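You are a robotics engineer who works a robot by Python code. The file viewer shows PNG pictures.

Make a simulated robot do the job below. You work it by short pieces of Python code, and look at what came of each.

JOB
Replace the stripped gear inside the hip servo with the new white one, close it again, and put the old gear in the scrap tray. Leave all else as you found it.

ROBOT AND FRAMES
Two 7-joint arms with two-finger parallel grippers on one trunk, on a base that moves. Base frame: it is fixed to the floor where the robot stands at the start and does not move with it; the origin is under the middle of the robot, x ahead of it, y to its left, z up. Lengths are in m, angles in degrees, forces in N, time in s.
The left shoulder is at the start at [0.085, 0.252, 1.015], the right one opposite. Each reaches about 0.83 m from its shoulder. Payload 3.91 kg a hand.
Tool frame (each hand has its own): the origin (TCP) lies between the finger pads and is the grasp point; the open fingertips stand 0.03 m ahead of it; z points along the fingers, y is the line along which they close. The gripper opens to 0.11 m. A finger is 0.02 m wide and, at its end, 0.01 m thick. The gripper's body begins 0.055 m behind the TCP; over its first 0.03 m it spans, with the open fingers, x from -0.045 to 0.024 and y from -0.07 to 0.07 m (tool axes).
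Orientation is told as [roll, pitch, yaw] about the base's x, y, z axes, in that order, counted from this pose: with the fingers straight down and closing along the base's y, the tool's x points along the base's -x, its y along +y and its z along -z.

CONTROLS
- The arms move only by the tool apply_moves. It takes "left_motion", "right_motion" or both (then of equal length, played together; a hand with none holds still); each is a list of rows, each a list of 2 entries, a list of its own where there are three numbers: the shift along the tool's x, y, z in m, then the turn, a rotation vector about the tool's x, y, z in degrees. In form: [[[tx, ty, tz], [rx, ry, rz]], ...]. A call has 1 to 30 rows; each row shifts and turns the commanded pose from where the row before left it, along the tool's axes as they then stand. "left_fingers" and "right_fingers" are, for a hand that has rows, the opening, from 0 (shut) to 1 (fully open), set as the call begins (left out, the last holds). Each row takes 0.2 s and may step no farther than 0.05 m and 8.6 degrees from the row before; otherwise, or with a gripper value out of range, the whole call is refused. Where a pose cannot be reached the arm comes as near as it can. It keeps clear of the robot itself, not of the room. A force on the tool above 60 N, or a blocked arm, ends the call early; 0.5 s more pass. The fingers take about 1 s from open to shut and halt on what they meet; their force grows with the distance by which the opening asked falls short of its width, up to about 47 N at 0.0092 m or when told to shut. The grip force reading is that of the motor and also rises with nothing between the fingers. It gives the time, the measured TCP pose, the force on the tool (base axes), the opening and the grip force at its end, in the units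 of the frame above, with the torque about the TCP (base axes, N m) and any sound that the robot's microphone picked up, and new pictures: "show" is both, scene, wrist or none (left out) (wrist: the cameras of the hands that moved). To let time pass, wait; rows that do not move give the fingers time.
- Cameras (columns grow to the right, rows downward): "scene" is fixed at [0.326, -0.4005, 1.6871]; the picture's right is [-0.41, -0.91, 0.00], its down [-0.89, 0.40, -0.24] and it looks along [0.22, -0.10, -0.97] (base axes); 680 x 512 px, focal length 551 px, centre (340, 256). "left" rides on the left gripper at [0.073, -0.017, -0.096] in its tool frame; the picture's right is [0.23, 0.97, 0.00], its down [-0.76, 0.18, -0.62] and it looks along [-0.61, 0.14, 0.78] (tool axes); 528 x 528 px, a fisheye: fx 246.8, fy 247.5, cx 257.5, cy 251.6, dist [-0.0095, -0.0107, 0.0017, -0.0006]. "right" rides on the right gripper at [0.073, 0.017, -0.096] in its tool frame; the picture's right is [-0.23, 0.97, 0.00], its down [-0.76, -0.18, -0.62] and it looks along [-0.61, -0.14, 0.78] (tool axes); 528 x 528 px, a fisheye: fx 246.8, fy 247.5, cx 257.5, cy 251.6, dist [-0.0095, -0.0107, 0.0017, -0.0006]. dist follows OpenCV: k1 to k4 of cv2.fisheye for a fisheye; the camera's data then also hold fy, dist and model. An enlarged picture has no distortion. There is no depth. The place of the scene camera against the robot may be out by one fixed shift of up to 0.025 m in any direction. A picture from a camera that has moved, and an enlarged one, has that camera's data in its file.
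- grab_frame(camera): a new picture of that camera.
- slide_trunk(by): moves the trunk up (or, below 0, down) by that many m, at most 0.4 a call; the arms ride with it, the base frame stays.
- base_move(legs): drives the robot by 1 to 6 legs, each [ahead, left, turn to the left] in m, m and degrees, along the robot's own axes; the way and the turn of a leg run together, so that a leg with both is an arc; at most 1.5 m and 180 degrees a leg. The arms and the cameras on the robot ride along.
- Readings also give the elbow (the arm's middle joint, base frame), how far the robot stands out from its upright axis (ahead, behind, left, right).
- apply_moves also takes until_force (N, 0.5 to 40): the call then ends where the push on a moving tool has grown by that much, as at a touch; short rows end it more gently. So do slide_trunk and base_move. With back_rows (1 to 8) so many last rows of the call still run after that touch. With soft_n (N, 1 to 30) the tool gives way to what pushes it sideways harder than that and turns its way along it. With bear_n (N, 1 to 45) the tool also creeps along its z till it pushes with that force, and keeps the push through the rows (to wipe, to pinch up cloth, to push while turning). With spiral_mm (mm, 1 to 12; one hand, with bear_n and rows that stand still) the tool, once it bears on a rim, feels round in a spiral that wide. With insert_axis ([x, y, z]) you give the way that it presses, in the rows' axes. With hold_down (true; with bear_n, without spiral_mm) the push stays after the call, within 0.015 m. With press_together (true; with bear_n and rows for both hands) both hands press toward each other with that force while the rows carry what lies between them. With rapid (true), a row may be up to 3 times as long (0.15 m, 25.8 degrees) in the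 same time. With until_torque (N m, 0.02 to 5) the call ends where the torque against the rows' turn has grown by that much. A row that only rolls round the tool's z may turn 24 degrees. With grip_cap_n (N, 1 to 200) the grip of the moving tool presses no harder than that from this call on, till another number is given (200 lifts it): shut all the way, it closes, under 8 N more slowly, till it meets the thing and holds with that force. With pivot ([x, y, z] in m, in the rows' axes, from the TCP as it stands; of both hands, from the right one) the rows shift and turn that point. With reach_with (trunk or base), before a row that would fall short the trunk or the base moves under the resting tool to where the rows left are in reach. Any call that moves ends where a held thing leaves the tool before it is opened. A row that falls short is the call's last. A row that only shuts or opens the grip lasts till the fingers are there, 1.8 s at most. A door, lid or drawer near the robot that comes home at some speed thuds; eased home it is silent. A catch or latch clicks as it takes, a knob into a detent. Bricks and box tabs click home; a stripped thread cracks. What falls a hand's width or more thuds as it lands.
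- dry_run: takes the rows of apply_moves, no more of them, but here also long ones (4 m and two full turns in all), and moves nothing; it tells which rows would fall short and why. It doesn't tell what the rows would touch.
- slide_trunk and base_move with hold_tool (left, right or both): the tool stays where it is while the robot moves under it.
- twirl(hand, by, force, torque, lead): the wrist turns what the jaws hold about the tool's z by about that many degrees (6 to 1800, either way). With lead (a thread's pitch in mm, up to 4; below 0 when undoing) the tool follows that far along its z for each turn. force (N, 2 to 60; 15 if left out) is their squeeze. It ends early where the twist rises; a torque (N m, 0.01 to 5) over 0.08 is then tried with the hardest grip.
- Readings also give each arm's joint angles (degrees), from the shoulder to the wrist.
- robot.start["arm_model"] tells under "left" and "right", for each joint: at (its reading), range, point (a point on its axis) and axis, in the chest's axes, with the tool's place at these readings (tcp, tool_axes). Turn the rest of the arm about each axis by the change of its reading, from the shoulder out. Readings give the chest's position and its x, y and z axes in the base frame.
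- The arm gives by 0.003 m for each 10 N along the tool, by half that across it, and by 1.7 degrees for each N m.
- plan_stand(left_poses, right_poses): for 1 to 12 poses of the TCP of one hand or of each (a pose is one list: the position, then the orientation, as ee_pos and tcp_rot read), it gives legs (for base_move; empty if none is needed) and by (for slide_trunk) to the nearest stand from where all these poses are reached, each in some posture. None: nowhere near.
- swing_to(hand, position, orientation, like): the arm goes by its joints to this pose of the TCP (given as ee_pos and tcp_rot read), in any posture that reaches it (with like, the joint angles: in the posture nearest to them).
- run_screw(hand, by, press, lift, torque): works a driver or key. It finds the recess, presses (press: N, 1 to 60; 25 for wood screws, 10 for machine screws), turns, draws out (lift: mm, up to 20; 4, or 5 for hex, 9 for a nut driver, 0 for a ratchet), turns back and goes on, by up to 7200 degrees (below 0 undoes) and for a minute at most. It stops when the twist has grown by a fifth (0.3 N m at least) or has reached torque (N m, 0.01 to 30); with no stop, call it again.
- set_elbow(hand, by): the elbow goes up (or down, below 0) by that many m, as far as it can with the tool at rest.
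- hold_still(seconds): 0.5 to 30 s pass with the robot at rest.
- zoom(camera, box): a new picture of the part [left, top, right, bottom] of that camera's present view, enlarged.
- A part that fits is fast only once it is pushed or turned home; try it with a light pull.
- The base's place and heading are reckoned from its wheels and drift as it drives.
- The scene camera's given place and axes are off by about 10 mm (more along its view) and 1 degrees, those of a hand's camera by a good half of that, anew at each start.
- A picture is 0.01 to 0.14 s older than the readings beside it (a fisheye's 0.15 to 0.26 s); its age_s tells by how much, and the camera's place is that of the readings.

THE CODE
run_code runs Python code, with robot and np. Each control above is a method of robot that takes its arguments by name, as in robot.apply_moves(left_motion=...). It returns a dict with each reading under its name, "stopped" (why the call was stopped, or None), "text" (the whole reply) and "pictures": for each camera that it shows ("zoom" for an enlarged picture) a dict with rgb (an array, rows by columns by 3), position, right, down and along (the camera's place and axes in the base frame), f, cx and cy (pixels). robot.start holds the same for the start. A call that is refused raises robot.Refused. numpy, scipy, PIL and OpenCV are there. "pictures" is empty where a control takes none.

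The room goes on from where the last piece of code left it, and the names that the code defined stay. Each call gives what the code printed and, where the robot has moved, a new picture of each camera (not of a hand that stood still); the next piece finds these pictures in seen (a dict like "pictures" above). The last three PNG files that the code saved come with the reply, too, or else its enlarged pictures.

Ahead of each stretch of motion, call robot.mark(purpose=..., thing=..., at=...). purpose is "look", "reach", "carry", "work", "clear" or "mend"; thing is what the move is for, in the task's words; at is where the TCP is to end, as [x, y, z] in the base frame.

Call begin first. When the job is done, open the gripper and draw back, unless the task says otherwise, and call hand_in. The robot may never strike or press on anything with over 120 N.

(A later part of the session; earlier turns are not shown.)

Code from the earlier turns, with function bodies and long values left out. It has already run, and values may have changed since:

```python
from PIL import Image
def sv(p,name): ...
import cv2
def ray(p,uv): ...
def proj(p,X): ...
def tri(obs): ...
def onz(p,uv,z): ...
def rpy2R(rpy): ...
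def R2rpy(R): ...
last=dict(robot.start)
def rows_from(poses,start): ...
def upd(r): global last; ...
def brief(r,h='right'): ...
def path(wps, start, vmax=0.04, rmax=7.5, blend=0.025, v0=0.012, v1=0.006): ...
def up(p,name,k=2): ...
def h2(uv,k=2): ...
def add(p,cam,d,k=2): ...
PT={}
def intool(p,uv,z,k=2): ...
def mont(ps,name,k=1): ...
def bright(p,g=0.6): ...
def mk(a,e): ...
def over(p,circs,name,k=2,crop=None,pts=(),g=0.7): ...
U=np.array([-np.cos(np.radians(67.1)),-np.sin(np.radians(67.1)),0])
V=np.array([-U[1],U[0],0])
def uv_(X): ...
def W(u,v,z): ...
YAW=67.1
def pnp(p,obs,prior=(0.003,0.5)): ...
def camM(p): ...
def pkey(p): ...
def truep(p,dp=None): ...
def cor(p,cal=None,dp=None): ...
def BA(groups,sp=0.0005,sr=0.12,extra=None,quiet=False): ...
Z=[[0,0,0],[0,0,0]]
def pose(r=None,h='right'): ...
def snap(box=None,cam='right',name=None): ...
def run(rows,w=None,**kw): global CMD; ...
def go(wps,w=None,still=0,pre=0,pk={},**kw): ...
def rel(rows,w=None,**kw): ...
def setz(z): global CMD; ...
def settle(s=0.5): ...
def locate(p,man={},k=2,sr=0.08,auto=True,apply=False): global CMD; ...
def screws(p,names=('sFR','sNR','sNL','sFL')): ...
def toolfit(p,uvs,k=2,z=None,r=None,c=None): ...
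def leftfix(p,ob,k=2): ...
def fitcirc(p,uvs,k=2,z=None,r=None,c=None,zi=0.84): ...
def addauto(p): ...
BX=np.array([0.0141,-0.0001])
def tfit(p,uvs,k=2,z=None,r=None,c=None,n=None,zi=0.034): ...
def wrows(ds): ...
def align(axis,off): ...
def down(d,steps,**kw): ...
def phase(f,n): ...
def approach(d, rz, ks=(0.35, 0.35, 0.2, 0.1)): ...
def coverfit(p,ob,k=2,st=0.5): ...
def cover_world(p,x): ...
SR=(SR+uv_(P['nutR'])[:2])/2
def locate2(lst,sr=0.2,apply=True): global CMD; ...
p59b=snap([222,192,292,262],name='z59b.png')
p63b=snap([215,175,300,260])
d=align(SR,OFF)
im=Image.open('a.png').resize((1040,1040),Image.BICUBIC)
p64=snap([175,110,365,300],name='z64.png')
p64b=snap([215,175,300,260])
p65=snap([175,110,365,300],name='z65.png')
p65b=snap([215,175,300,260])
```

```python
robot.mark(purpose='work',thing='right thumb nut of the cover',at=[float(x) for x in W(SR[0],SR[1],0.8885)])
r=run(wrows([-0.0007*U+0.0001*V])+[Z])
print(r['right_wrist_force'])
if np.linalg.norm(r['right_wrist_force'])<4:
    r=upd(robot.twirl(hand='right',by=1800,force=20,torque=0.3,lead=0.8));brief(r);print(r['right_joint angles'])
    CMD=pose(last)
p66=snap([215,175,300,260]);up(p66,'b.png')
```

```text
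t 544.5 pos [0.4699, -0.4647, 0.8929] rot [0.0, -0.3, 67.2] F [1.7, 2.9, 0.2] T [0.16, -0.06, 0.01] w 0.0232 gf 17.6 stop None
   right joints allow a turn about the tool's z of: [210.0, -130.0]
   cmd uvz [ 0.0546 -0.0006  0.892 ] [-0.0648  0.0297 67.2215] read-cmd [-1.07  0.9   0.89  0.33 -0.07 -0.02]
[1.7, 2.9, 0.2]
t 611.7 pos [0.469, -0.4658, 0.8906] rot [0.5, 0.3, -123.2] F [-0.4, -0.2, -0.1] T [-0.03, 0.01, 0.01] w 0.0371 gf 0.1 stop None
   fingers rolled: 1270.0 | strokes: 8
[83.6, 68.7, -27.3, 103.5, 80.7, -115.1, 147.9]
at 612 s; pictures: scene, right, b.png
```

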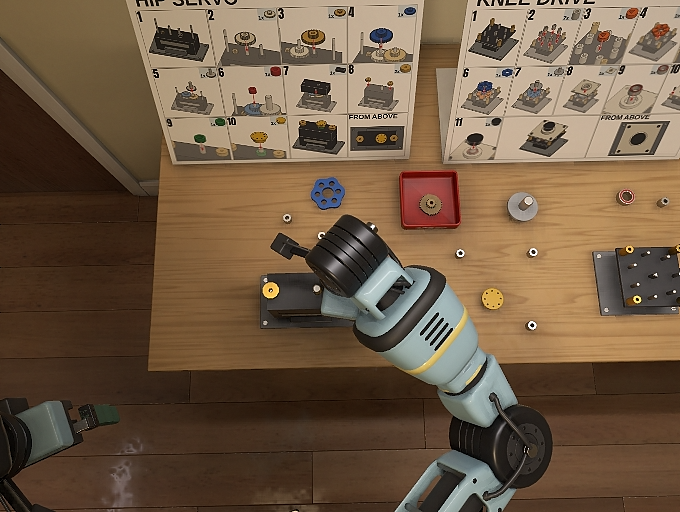

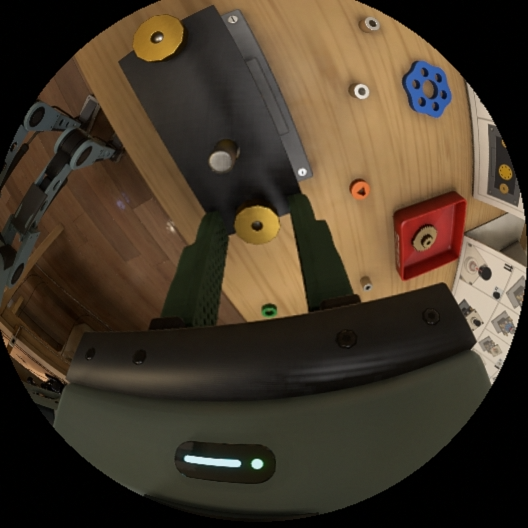

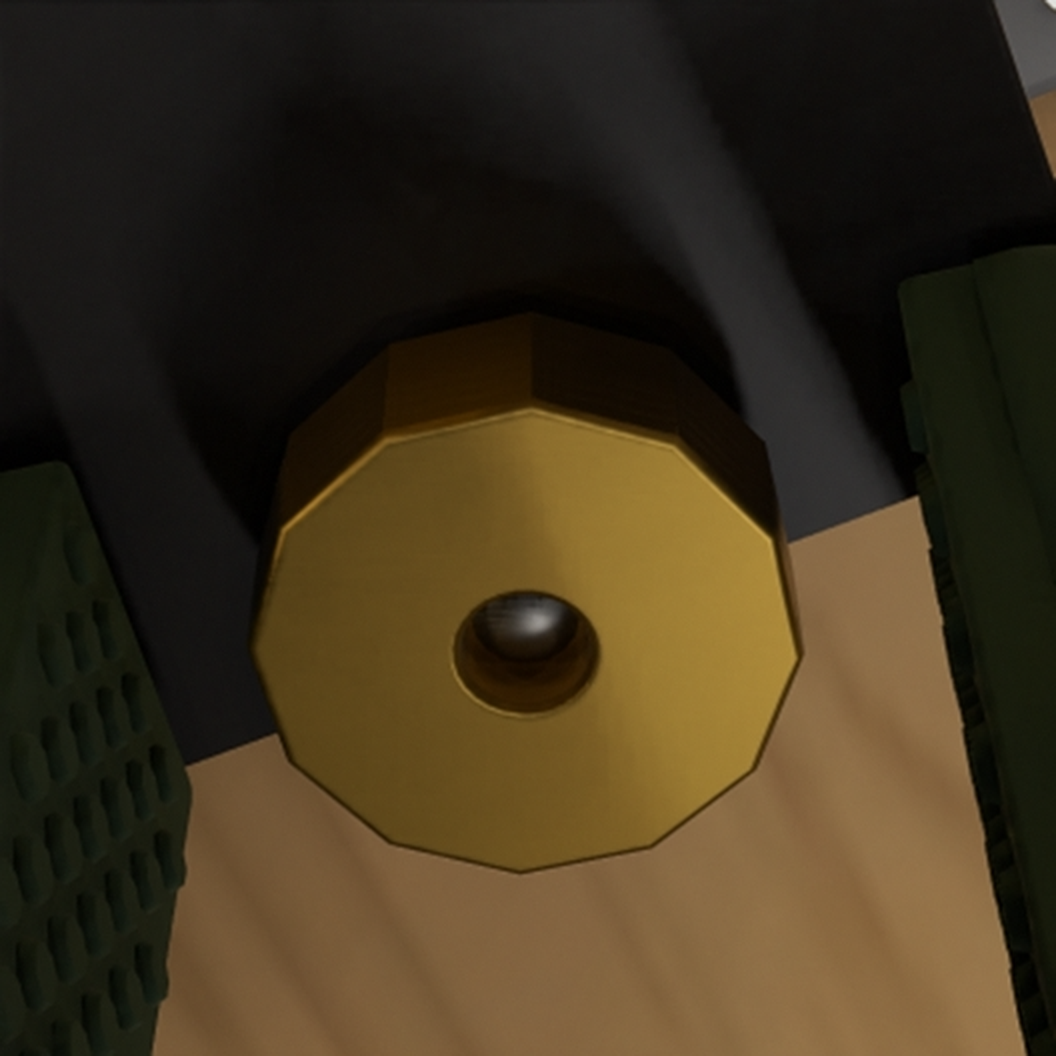

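```python
r=upd(robot.twirl(hand='right',by=720,force=20,torque=0.3,lead=0.8));brief(r);print(r['right_joint angles'])
CMD=pose(last)
p67=snap([145,60,375,290],name='z67.png');up(p67,'a.png')
p67b=snap([215,175,300,260]);up(p67b,'b.png')
q=cor(p67,dp={})
for n in ('sNL','sNR','sFR','sFL','spA','spB','shaft','cNL','cFL','cNR','cFR'): print(n,np.round(proj(q,PT[n])*2-0.5,1))
```

```text
t 655.2 pos [0.4688, -0.4674, 0.8902] rot [0.4, -0.2, -26.3] F [-0.3, 0.4, 0.2] T [0.01, -0.01, -0.03] w 0.0371 gf 0.2 stop the twist at the wrist rose to the torque asked for
   fingers rolled: 441.0 | strokes: 5 | stopped: the twist at the wrist rose to the torque asked for
[82.6, 68.2, -25.9, 103.5, 80.4, -115.9, 50.9]
sNL [1065.1  272.4]
sNR [393.5 499.1]
sFR [483.5 752. ]
sFL [1027.3  604.5]
spA [709.6 905.5]
spB [892.1 938.4]
shaft [781.7 780.1]
cNL [1300.9  390. ]
cFL [1200.7  748.5]
cNR [432.  648.1]
cFR [526.7 904.6]
at 655 s; pictures: scene, right, z67.png, a.png, b.png
```

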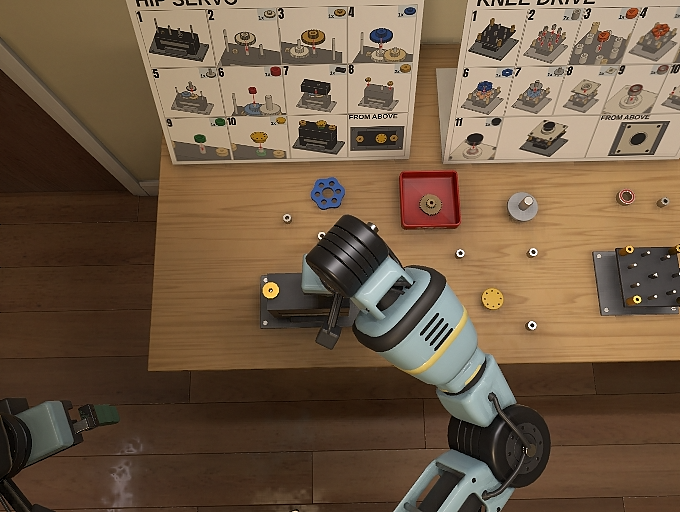

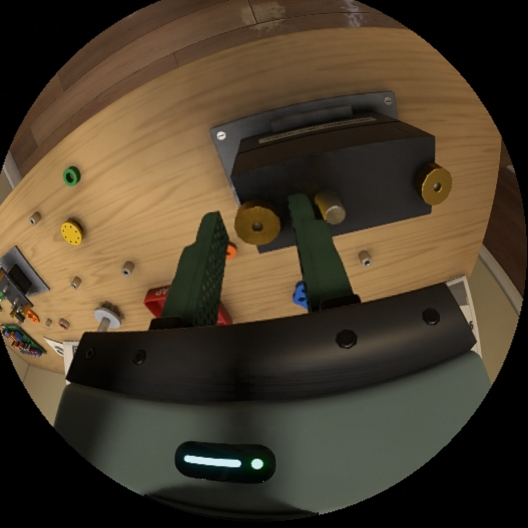

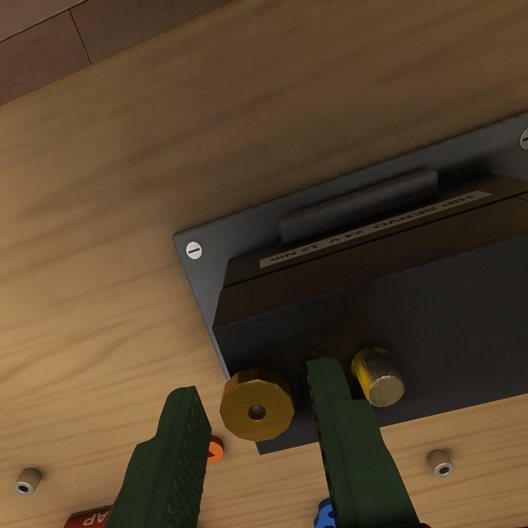

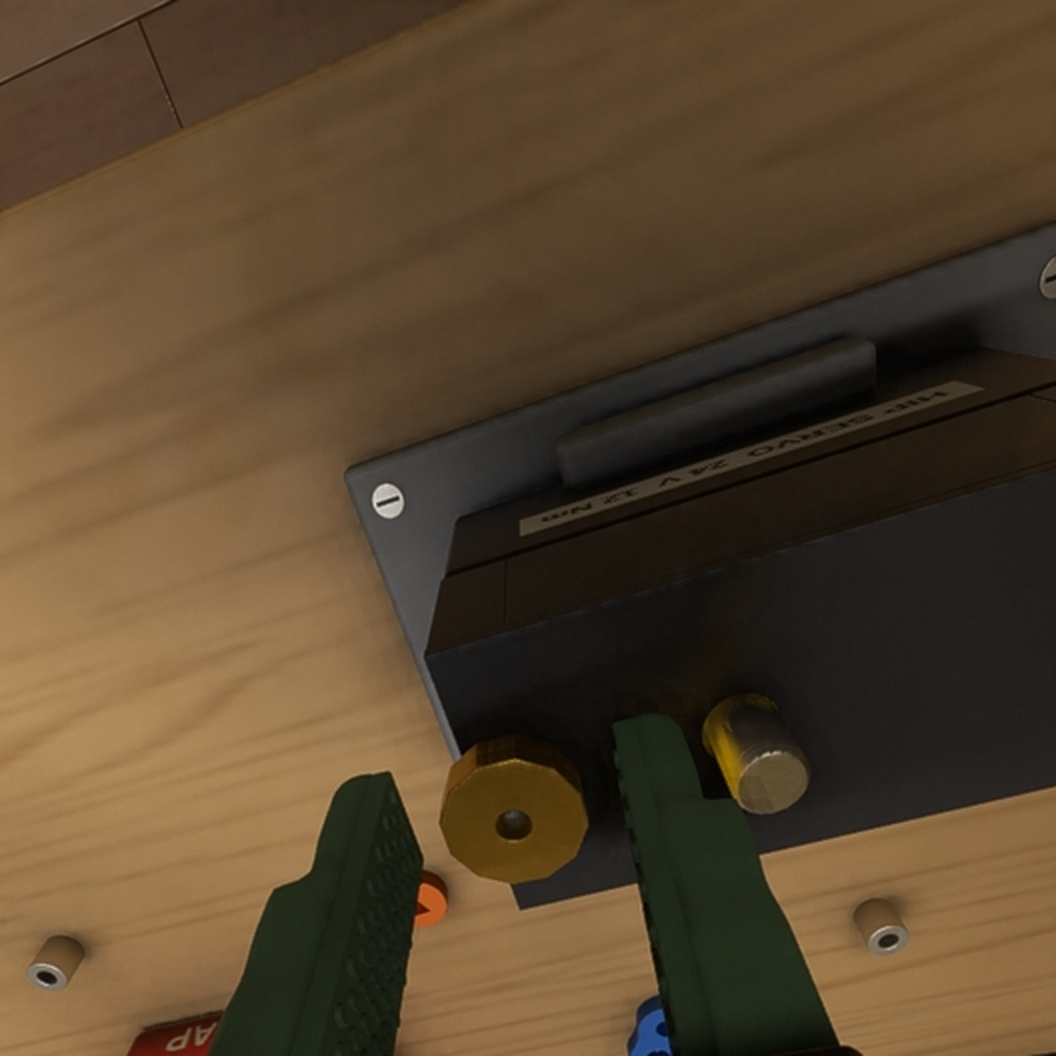

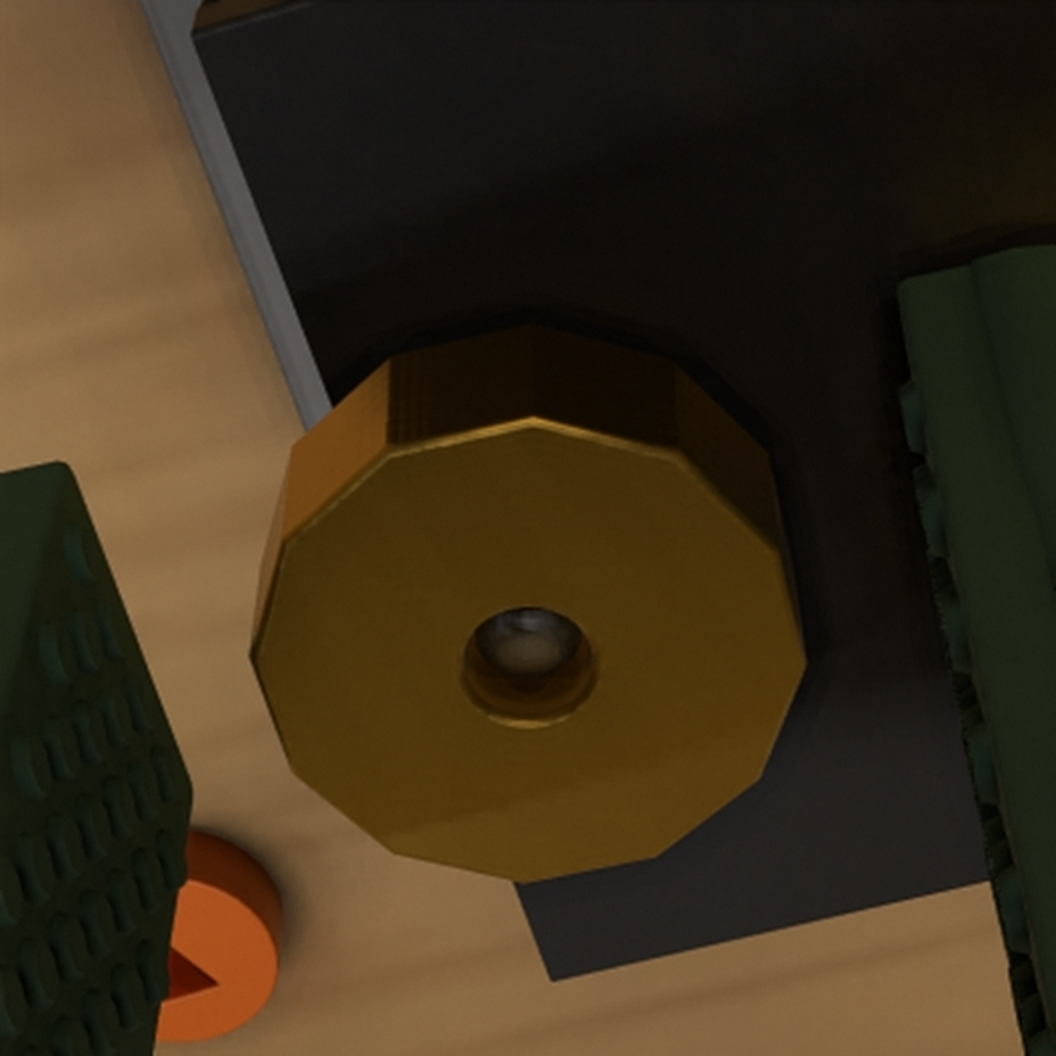

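```python
p67c=snap([290,60,460,290],name='z67c.png');up(p67c,'a.png')
q=cor(p67c,dp={})
for n in ('sNL','spB','shaft','cNL','cFL','nutL'): print(n,np.round(proj(q,PT[n])*2-0.5,1))
locate2([(p67,dict(sNR=(387.5,500.5),spB=(887,940),shaft=(774,783),cNR=(425,654),cFR=(520,909))),(p67b,dict(cFR=(553,981)))],sr=0.3,apply=False)
```

```text
sNL [409.3 601. ]
spB [310.2 982.2]
shaft [247.  891.6]
cNL [544.2 668.4]
cFL [486.9 873.5]
nutL [518.1 809.9]
d uvz mm [-1.25 -0.11 -0.72] deg [ 0.13 -0.13  0.06] res [-0.5  1.1  0.1  0.   0.1  1.9 -0.9 -1.4  0.4 -0.5  0.9 -1.1]
at 655 s; pictures: z67c.png, a.png
```

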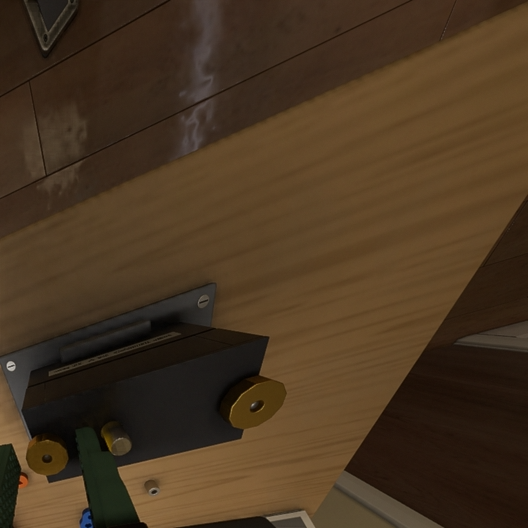

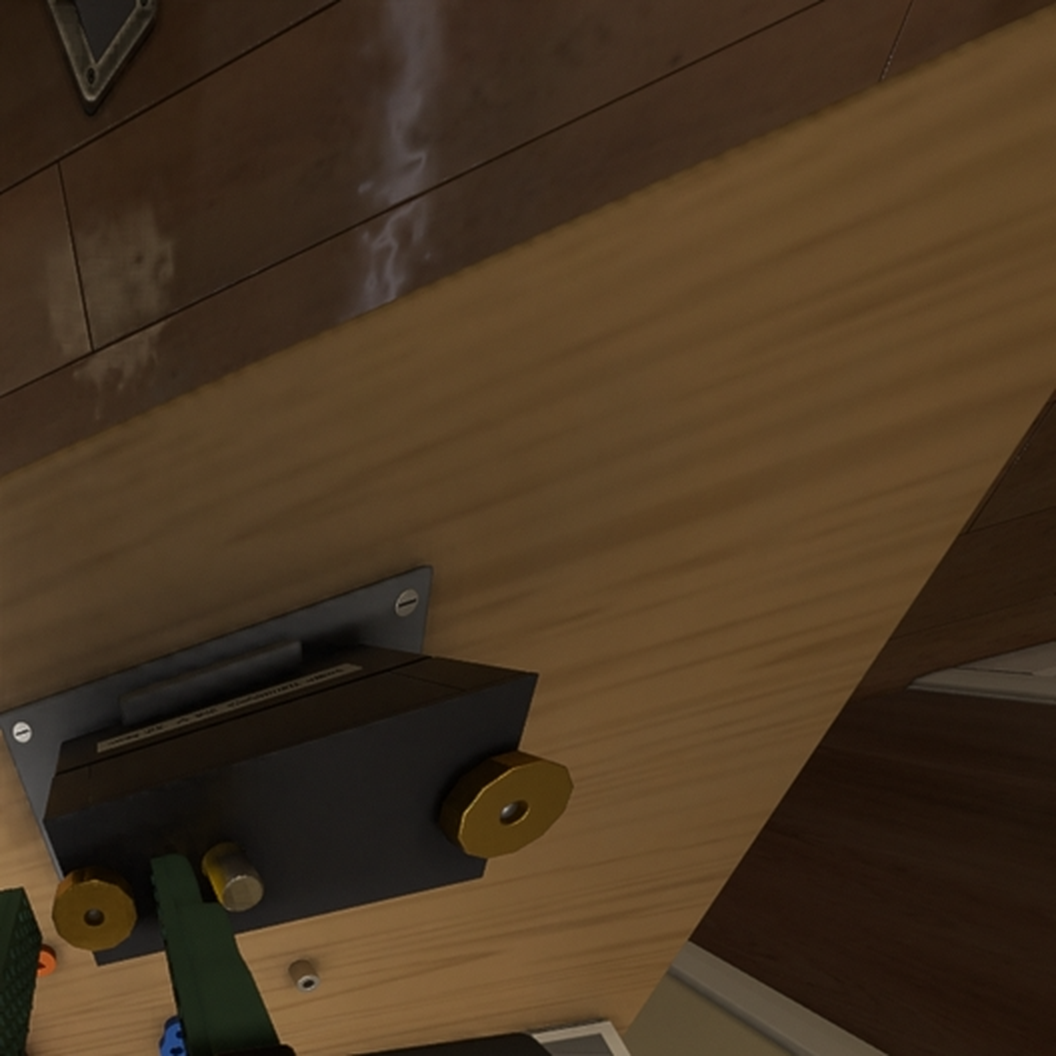

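```python
locate2([(p67,dict(sNR=(387.5,500.5),spB=(887,940),shaft=(774,783),cFR=(520,909))),(p67b,dict(cFR=(553,981))),(p67c,dict(sNL=(406.5,602.5),nutL=(513.5,812),sNR=(22,731.5)))],sr=0.3,apply=True)
vs=[(532,420),(679,458),(778,550),(806,662),(760,778),(656,857),(523,883),(392,853),(294,773),(253,657),(285,543),(390,454)]
print(fitcirc(p67b,vs,r=0.01255,zi=0.867));print(fitcirc(p67b,vs,c=SR,zi=0.867))
print(uv_(CMD[0]),R2rpy(CMD[1]))
# height difference between the two nuts by the look of the stud in the bore
a=cv2.resize(bright(p59b,0.7)[200:360,186:346],(520,520),interpolation=cv2.INTER_CUBIC)
b=cv2.resize(bright(p67b,0.7)[267:399,198:330],(520,520),interpolation=cv2.INTER_CUBIC)
sv(np.hstack([a,b]),'a.png')
```

```text
d uvz mm [-1.31  0.18 -0.88] deg [ 0.1  -0.06  0.08] res [-0.5  0.3  0.6  0.5  0.1  1.2 -0.1 -0.9  0.3 -1.5 -0.6 -0.   0.5  0.3 -0.8  0.3]
{'c': array([0.0558, 0.0001]), 'z': 0.86612, 'r': 0.01255, 'rms': 0.039, 'ang': array([-107.2, -137.9, -167.9,  163.9,  133. ,  102.3,   71.9,   41.6,   11.7,  -19. ,  -47.7,  -77.8])}
{'c': array([ 0.0555, -0.0004]), 'z': 0.86709, 'r': 0.01244, 'rms': 0.089, 'ang': array([-106.6, -137.5, -167.6,  163.9,  132.7,  101.8,   71.4,   41.2,   11.4,  -19. ,  -47.4,  -77.3])}
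[ 0.0558 -0.0017  0.8893] [  0.5107  -0.2081 -26.2192]
at 655 s; pictures: a.png
```

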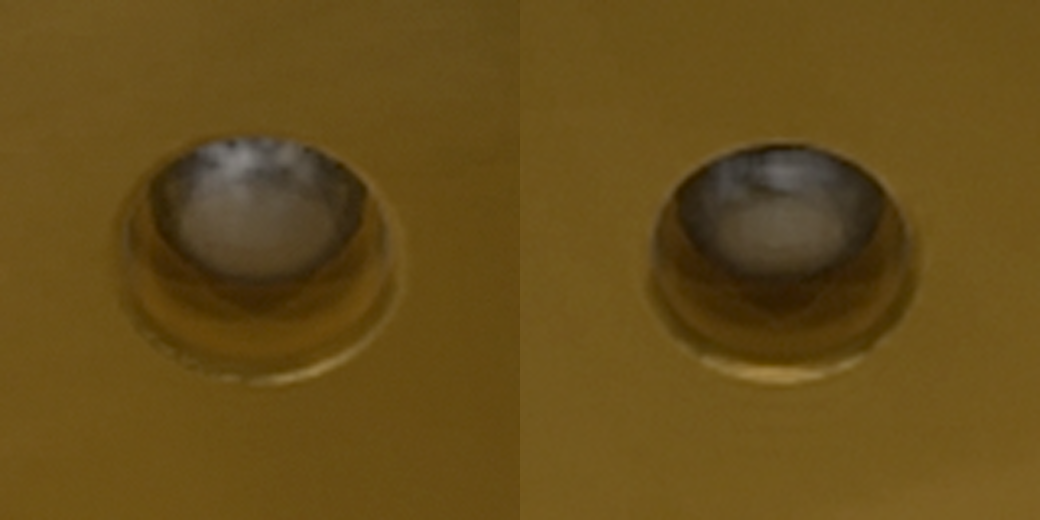

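```python
tgt=W(0.248,-0.0685,0.81)
robot.mark(purpose='reach',thing='green ring of the output shaft',at=[float(x) for x in W(0.248,-0.0685,0.791)])
c=uv_(CMD[0])
r=go([(W(c[0],c[1],0.922),[0,0,-24]),(W(0.20,-0.052,0.92),55),(W(0.248,-0.0685,0.85),YAW),(tgt,YAW)],still=3,pk=dict(blend=0.025,rmax=8.3))
p68=snap([210,160,310,260],name='z68.png');up(p68,'a.png')
```

```text
t 659.3 pos [0.3314, -0.6169, 0.8111] rot [0.2, 0.3, 67.0] F [0.4, -0.5, 0.1] T [-0.03, 0.01, 0.01] w 0.0371 gf 0.0 stop None
   right joints allow a turn about the tool's z of: [240.0, -100.0]
   cmd uvz [ 0.248  -0.0685  0.81  ] [ 0.   0.  67.1] read-cmd [-1.76  0.44  1.1  -0.2   0.3  -0.1 ]
at 659 s; pictures: scene, right, z68.png, a.png
```

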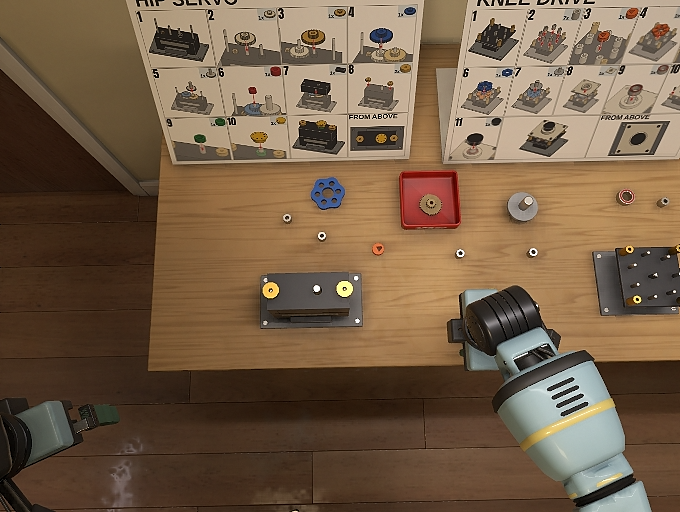

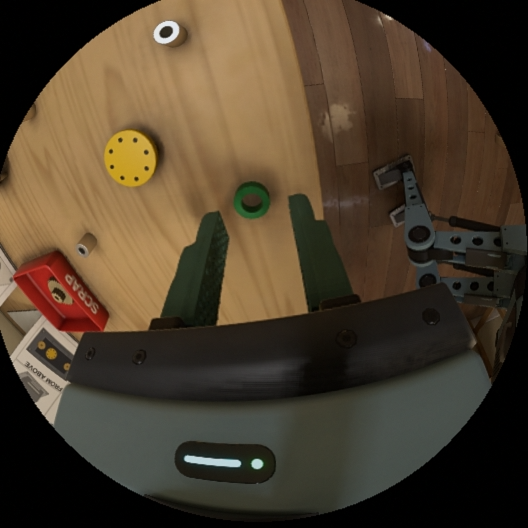

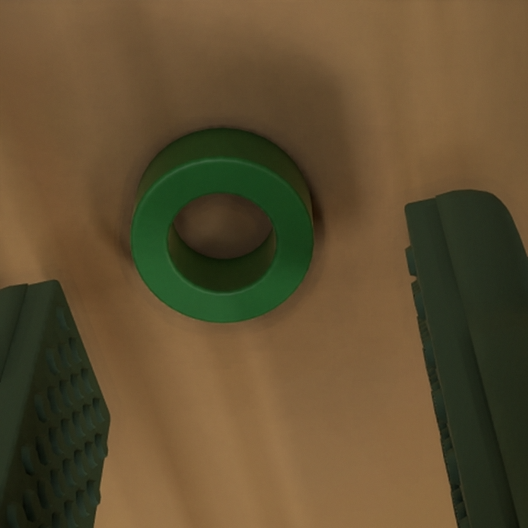

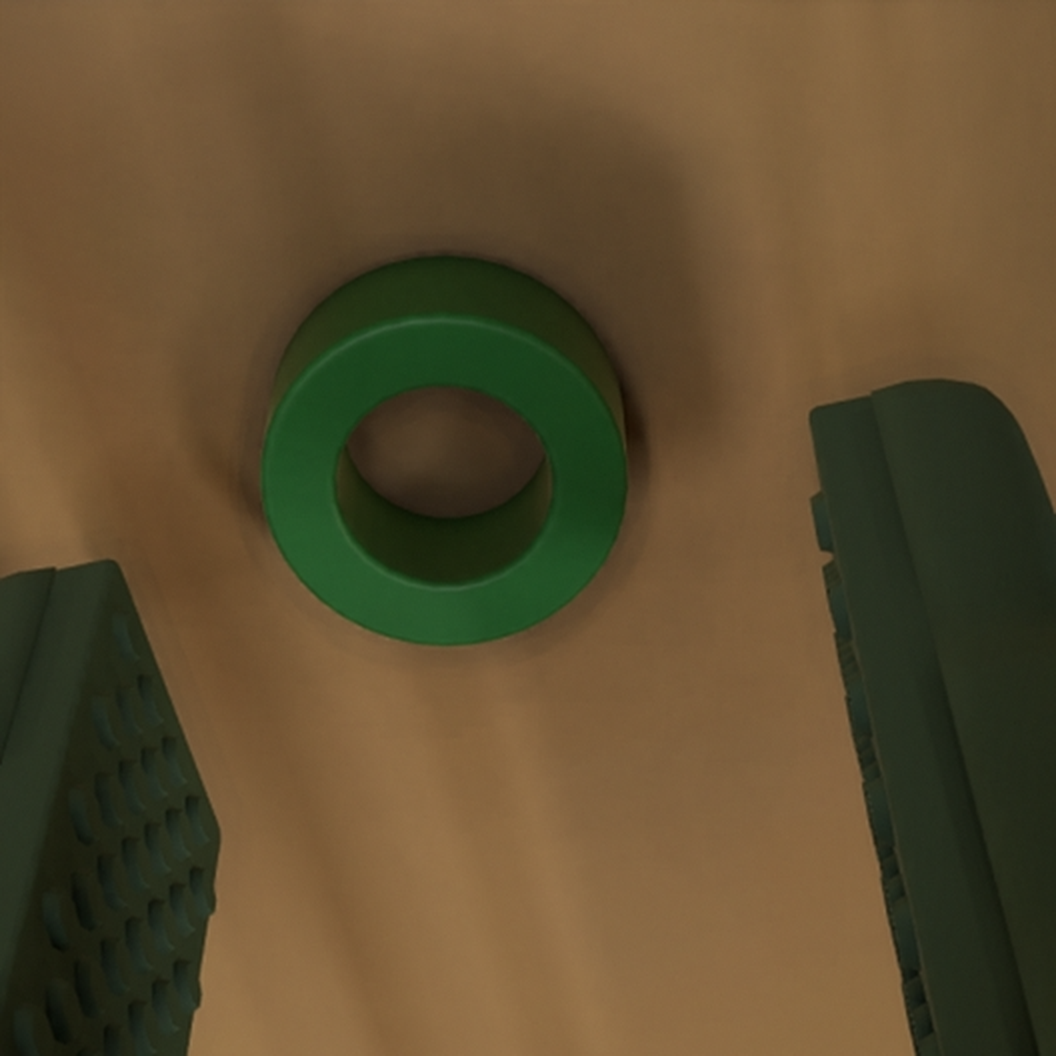

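```python
vs=[(443,316),(330,353),(262,480),(300,581),(445,645),(580,590),(628,480),(570,362)]
print(tfit(p68,vs,z=0.043));print(tfit(p68,vs,r=0.011))
vi=[(444,386),(334,485),(445,588),(555,485),(368,413),(522,413)]
print(tfit(p68,vi,z=0.043))
```

```text
{'x': 3.13, 'y': -2.54, 'z': 43.0, 'r': 10.9, 'rms': 0.065}
{'x': 2.53, 'y': -2.72, 'z': 44.18, 'r': 11.0, 'rms': 0.065}
{'x': 3.04, 'y': -2.53, 'z': 43.0, 'r': 6.68, 'rms': 0.052}
at 659 s; pictures: none, as the robot has not moved
```

```python
t,R=CMD;d=(0.0028,-0.0026,0.0190)
robot.mark(purpose='reach',thing='green ring of the output shaft',at=[float(x) for x in t+R@np.array(d)])
r=approach(d,0)
r=rel([Z,Z,Z],w=0,grip_cap_n=20)
p69=snap([215,175,300,260],name='z69.png');up(p69,'a.png')
```

```text
t 660.4 pos [0.3331, -0.6197, 0.7915] rot [0.2, 0.3, 67.0] F [-0.4, 0.4, -0.8] T [0.04, 0.0, 0.01] w 0.0371 gf 0.0 stop None
   right joints allow a turn about the tool's z of: [240.0, -100.0]
   cmd uvz [ 0.2508 -0.0659  0.791 ] [ 0.   0.  67.1] read-cmd [-1.36  1.23  0.5  -0.2   0.3  -0.1 ]
t 662.2 pos [0.3331, -0.6196, 0.7915] rot [0.2, 0.3, 67.0] F [0.0, 0.5, 0.8] T [-0.03, 0.02, 0.02] w 0.0209 gf 16.7 stop None
   right joints allow a turn about the tool's z of: [240.0, -100.0]
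   cmd uvz [ 0.2508 -0.0659  0.791 ] [ 0.   0.  67.1] read-cmd [-1.36  1.33  0.5  -0.2   0.3  -0.1 ]
at 662 s; pictures: scene, right, z69.png, a.png
```

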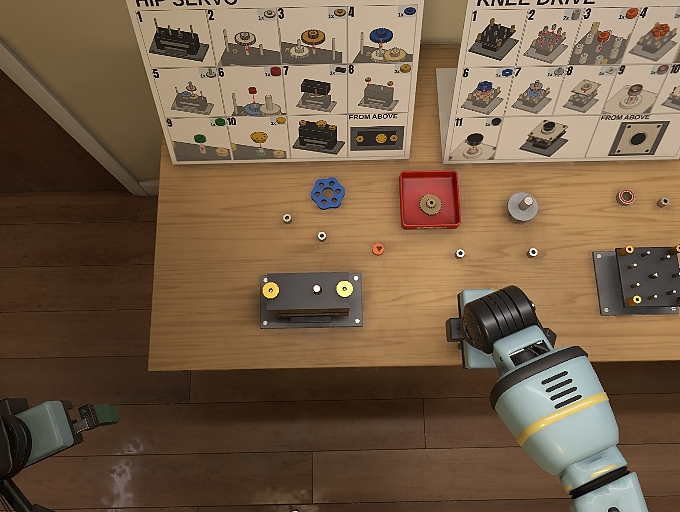

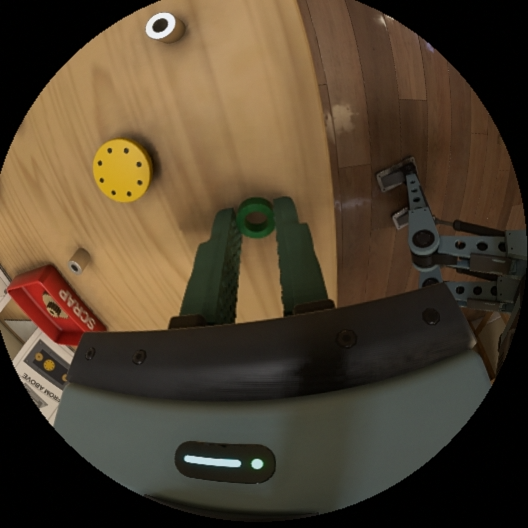

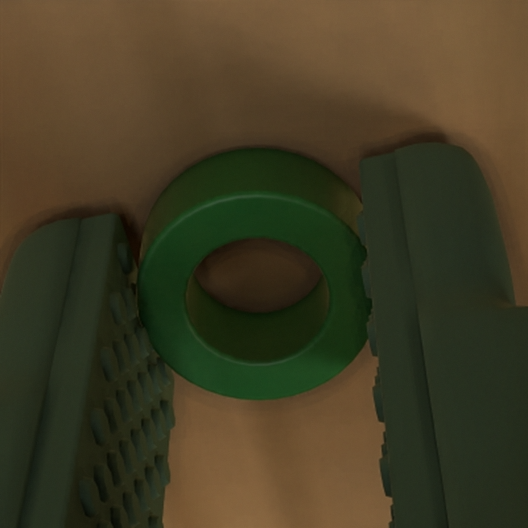

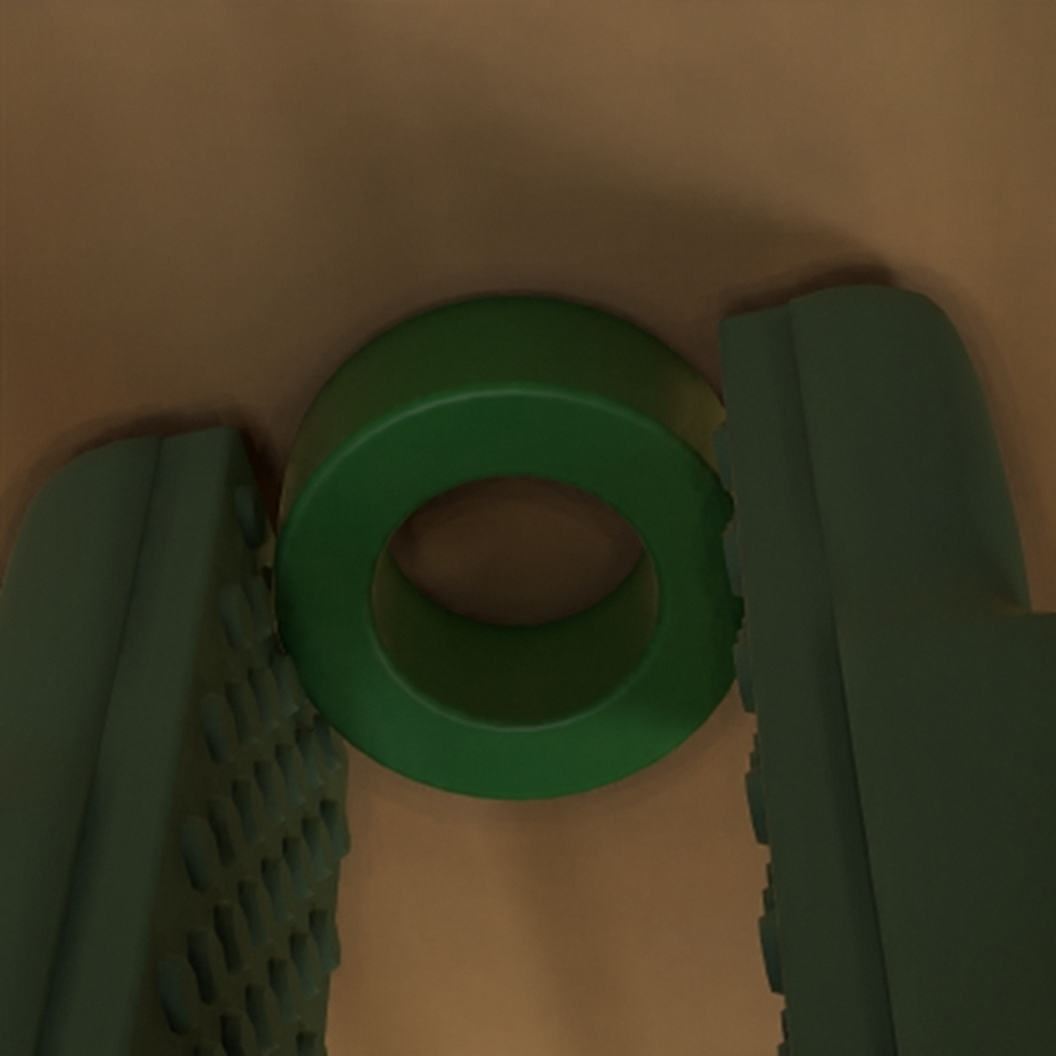

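```python
vs=[(515,388),(370,430),(277,590),(340,731),(520,800),(690,730),(650,423)]
print(tfit(p69,vs,z=0.0243));print(tfit(p69,vs,r=0.011))
robot.mark(purpose='carry',thing='green ring of the output shaft',at=[float(x) for x in W(BX[0],BX[1],0.8875)])
c=uv_(CMD[0])
r=go([(W(c[0],c[1],0.86),YAW),(W(0.13,-0.03,0.926),YAW),(W(BX[0],BX[1]+0.001,0.928),YAW),(W(BX[0],BX[1]+0.001,0.913),YAW)],still=3,pk=dict(blend=0.03))
p70=snap([165,70,375,280],name='z70.png');up(p70,'a.png')
p70b=snap([215,175,300,260]);up(p70b,'b.png')
q=cor(p70,dp={})
for n in ('sFR','sNR','cFR','cNR','nutR'): print(n,np.round(proj(q,PT[n])*2-0.5,1))
locate(p70)
```

```text
{'x': 0.96, 'y': -0.16, 'z': 24.3, 'r': 10.84, 'rms': 0.085}
{'x': -0.06, 'y': -0.42, 'z': 25.97, 'r': 11.0, 'rms': 0.085}
t 665.1 pos [0.4882, -0.4287, 0.9153] rot [0.0, 0.3, 67.0] F [0.6, -0.5, -0.5] T [0.01, 0.04, 0.02] w 0.0209 gf 17.4 stop None
   right joints allow a turn about the tool's z of: [200.0, -130.0]
   cmd uvz [0.0141 0.0009 0.913 ] [ 0.   0.  67.1] read-cmd [ 0.1   0.18  2.3  -0.28  0.12 -0.1 ]
sFR [229.4 320.1]
sNR [561.5 223.6]
cFR [202. 474.]
cNR [576.1 373.9]
nutR [390.7 498.2]
locate ['sFR', 'sNR'] d uvz mm [-0.17  0.37  1.32] deg [-0.    0.   -0.03] rms px 0.23
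at 665 s; pictures: scene, right, z70.png, a.png, b.png
```

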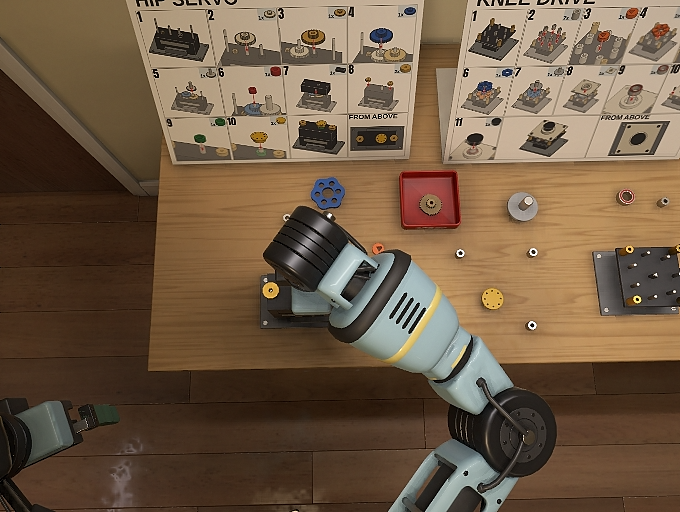

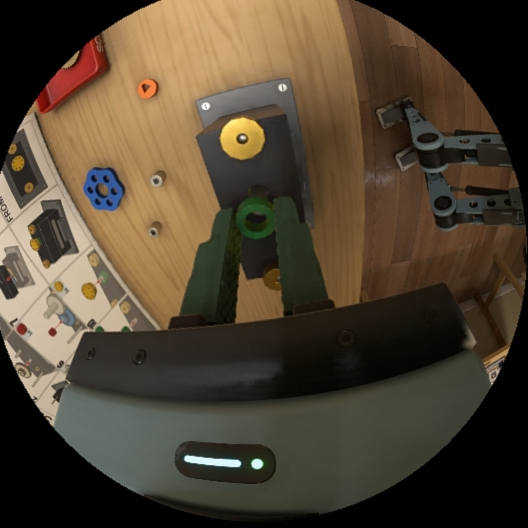

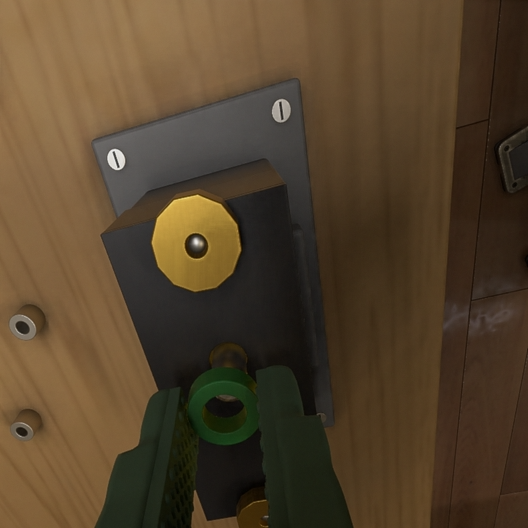

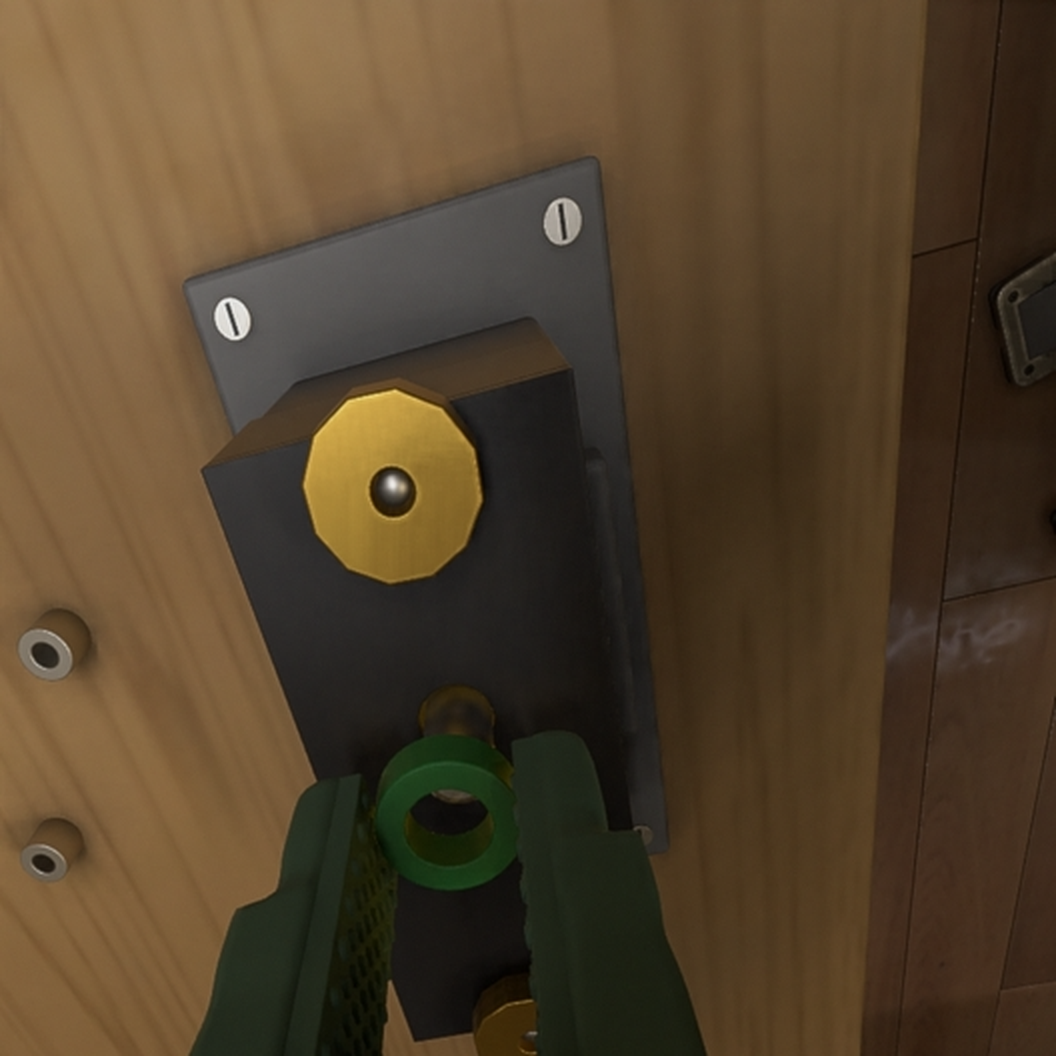

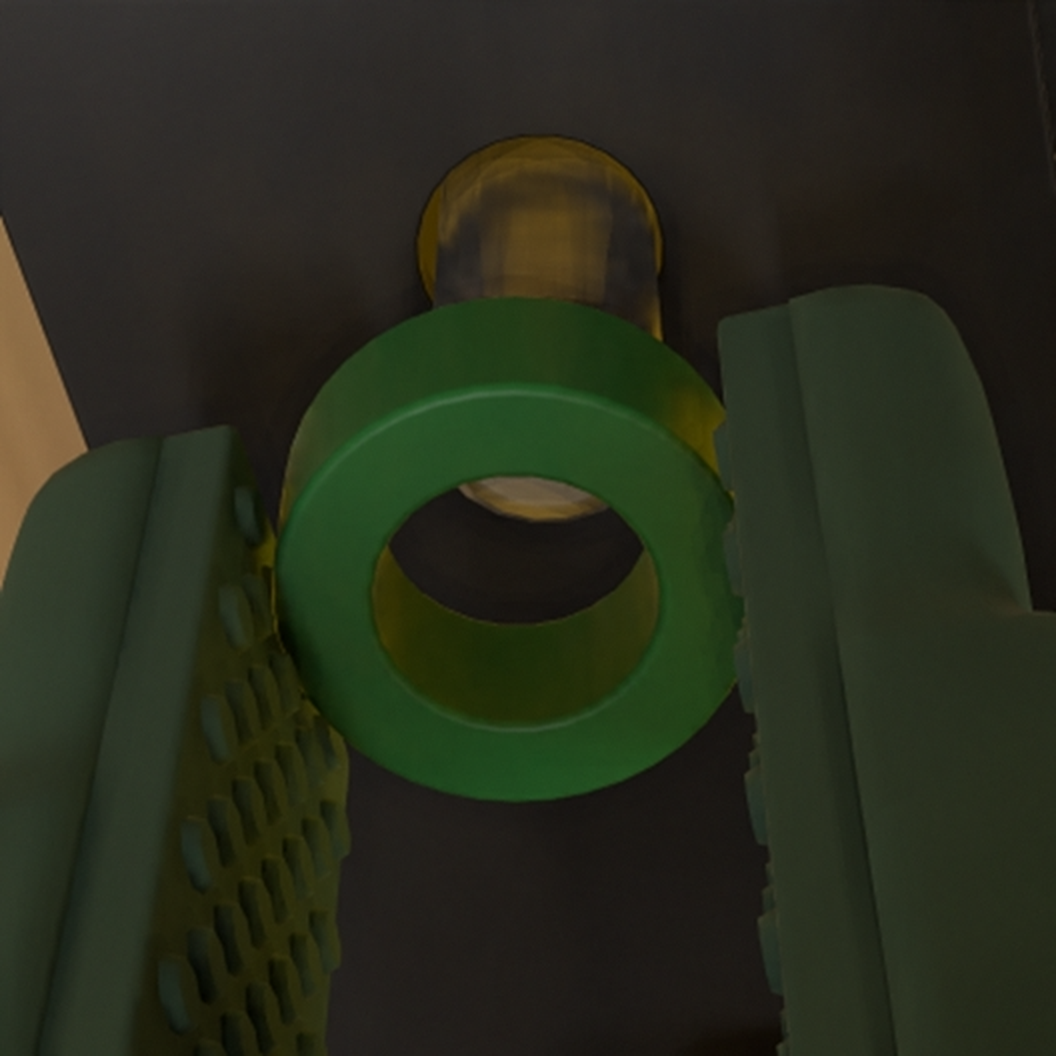

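```python
locate(p70,dict(nutR=(393,492.5),spA=(45,654.5),spB=(43,862),cFR=(202,470)),sr=0.2)
locate(p70,dict(nutR=(393,492.5),spA=(45,654.5),spB=(43,862)),sr=0.2,apply=True)
print(uv_(CMD[0]),R2rpy(CMD[1]))
p70b['tcp']=CMD
d=align(BX,(0.00065,-0.00025,0.0338))
t,R=CMD
over(p70b,[(W(*BX,0),0.006,0.854),(W(*BX,0),0.006,0.8727),(W(*BX,0),0.005,0.8737)],'a.png')
```

```text
locate ['nutR', 'spA', 'spB', 'cFR', 'sFR', 'sNR'] d uvz mm [-0.47  0.16  1.  ] deg [-0.13 -0.06 -0.11] rms px 0.4
locate ['nutR', 'spA', 'spB', 'sFR', 'sNR'] d uvz mm [-0.35  0.4   1.48] deg [-0.07  0.02 -0.09] rms px 0.13
[0.0137 0.0013 0.9145] [-0.0075  0.0699 67.0054]
part at [0.0144 0.0016 0.8807] correction uv mm -0.34013264713700103 -1.6536083347797461
at 665 s; pictures: a.png
```

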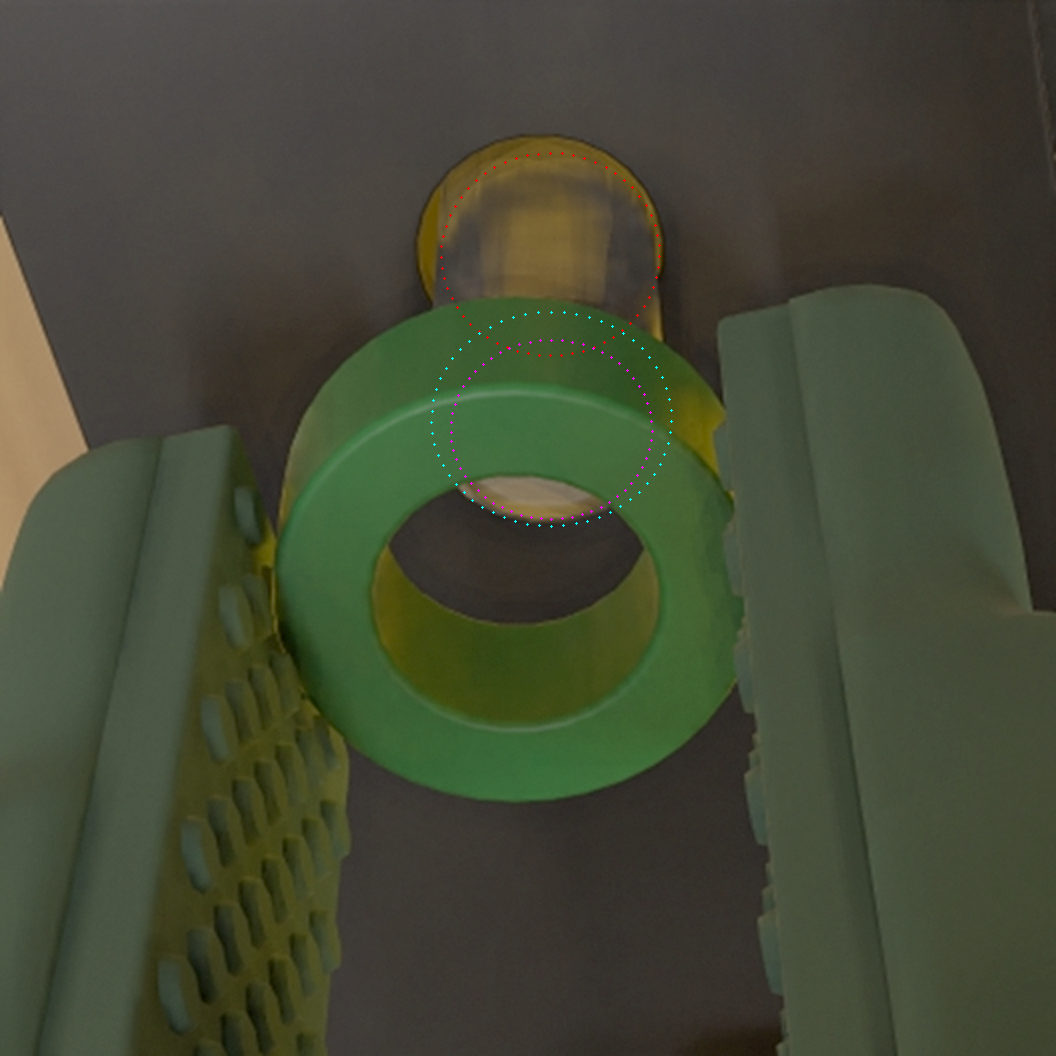

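```python
r=down(d+0.0002*V+0.0001*U,[0.002,0.003,0.003,0.004,0.004,0.004,0.003,0.002,0.001,0.001,0.0005],until_force=4)
settle()
p71=snap([165,70,375,280],name='z71.png')
p71b=snap([215,175,300,260]);up(p71b,'b.png')
locate(p71)
pl=snap([15,140,85,210],cam='left',name='c.png')
```

```text
t 667.5 pos [0.4865, -0.4281, 0.8872] rot [0.0, 0.3, 67.0] F [-0.6, 0.2, 2.1] T [0.01, 0.02, 0.04] w 0.0209 gf 17.0 stop None
   right joints allow a turn about the tool's z of: [200.0, -130.0]
   cmd uvz [ 0.0135 -0.0002  0.887 ] [-0.0075  0.0699 67.0054] read-cmd [-0.86 -0.17  0.22 -0.21  0.1  -0.01]
F [0.0, 0.1, 2.9] T [-0.01, 0.01, 0.01] [0.4865, -0.4281, 0.8872] w 0.0209
locate ['sFR', 'sNR'] d uvz mm [ 0.33 -0.24  0.54] deg [-0.    0.   -0.02] rms px 0.13
at 668 s; pictures: scene, right, z71.png, b.png, c.png
```

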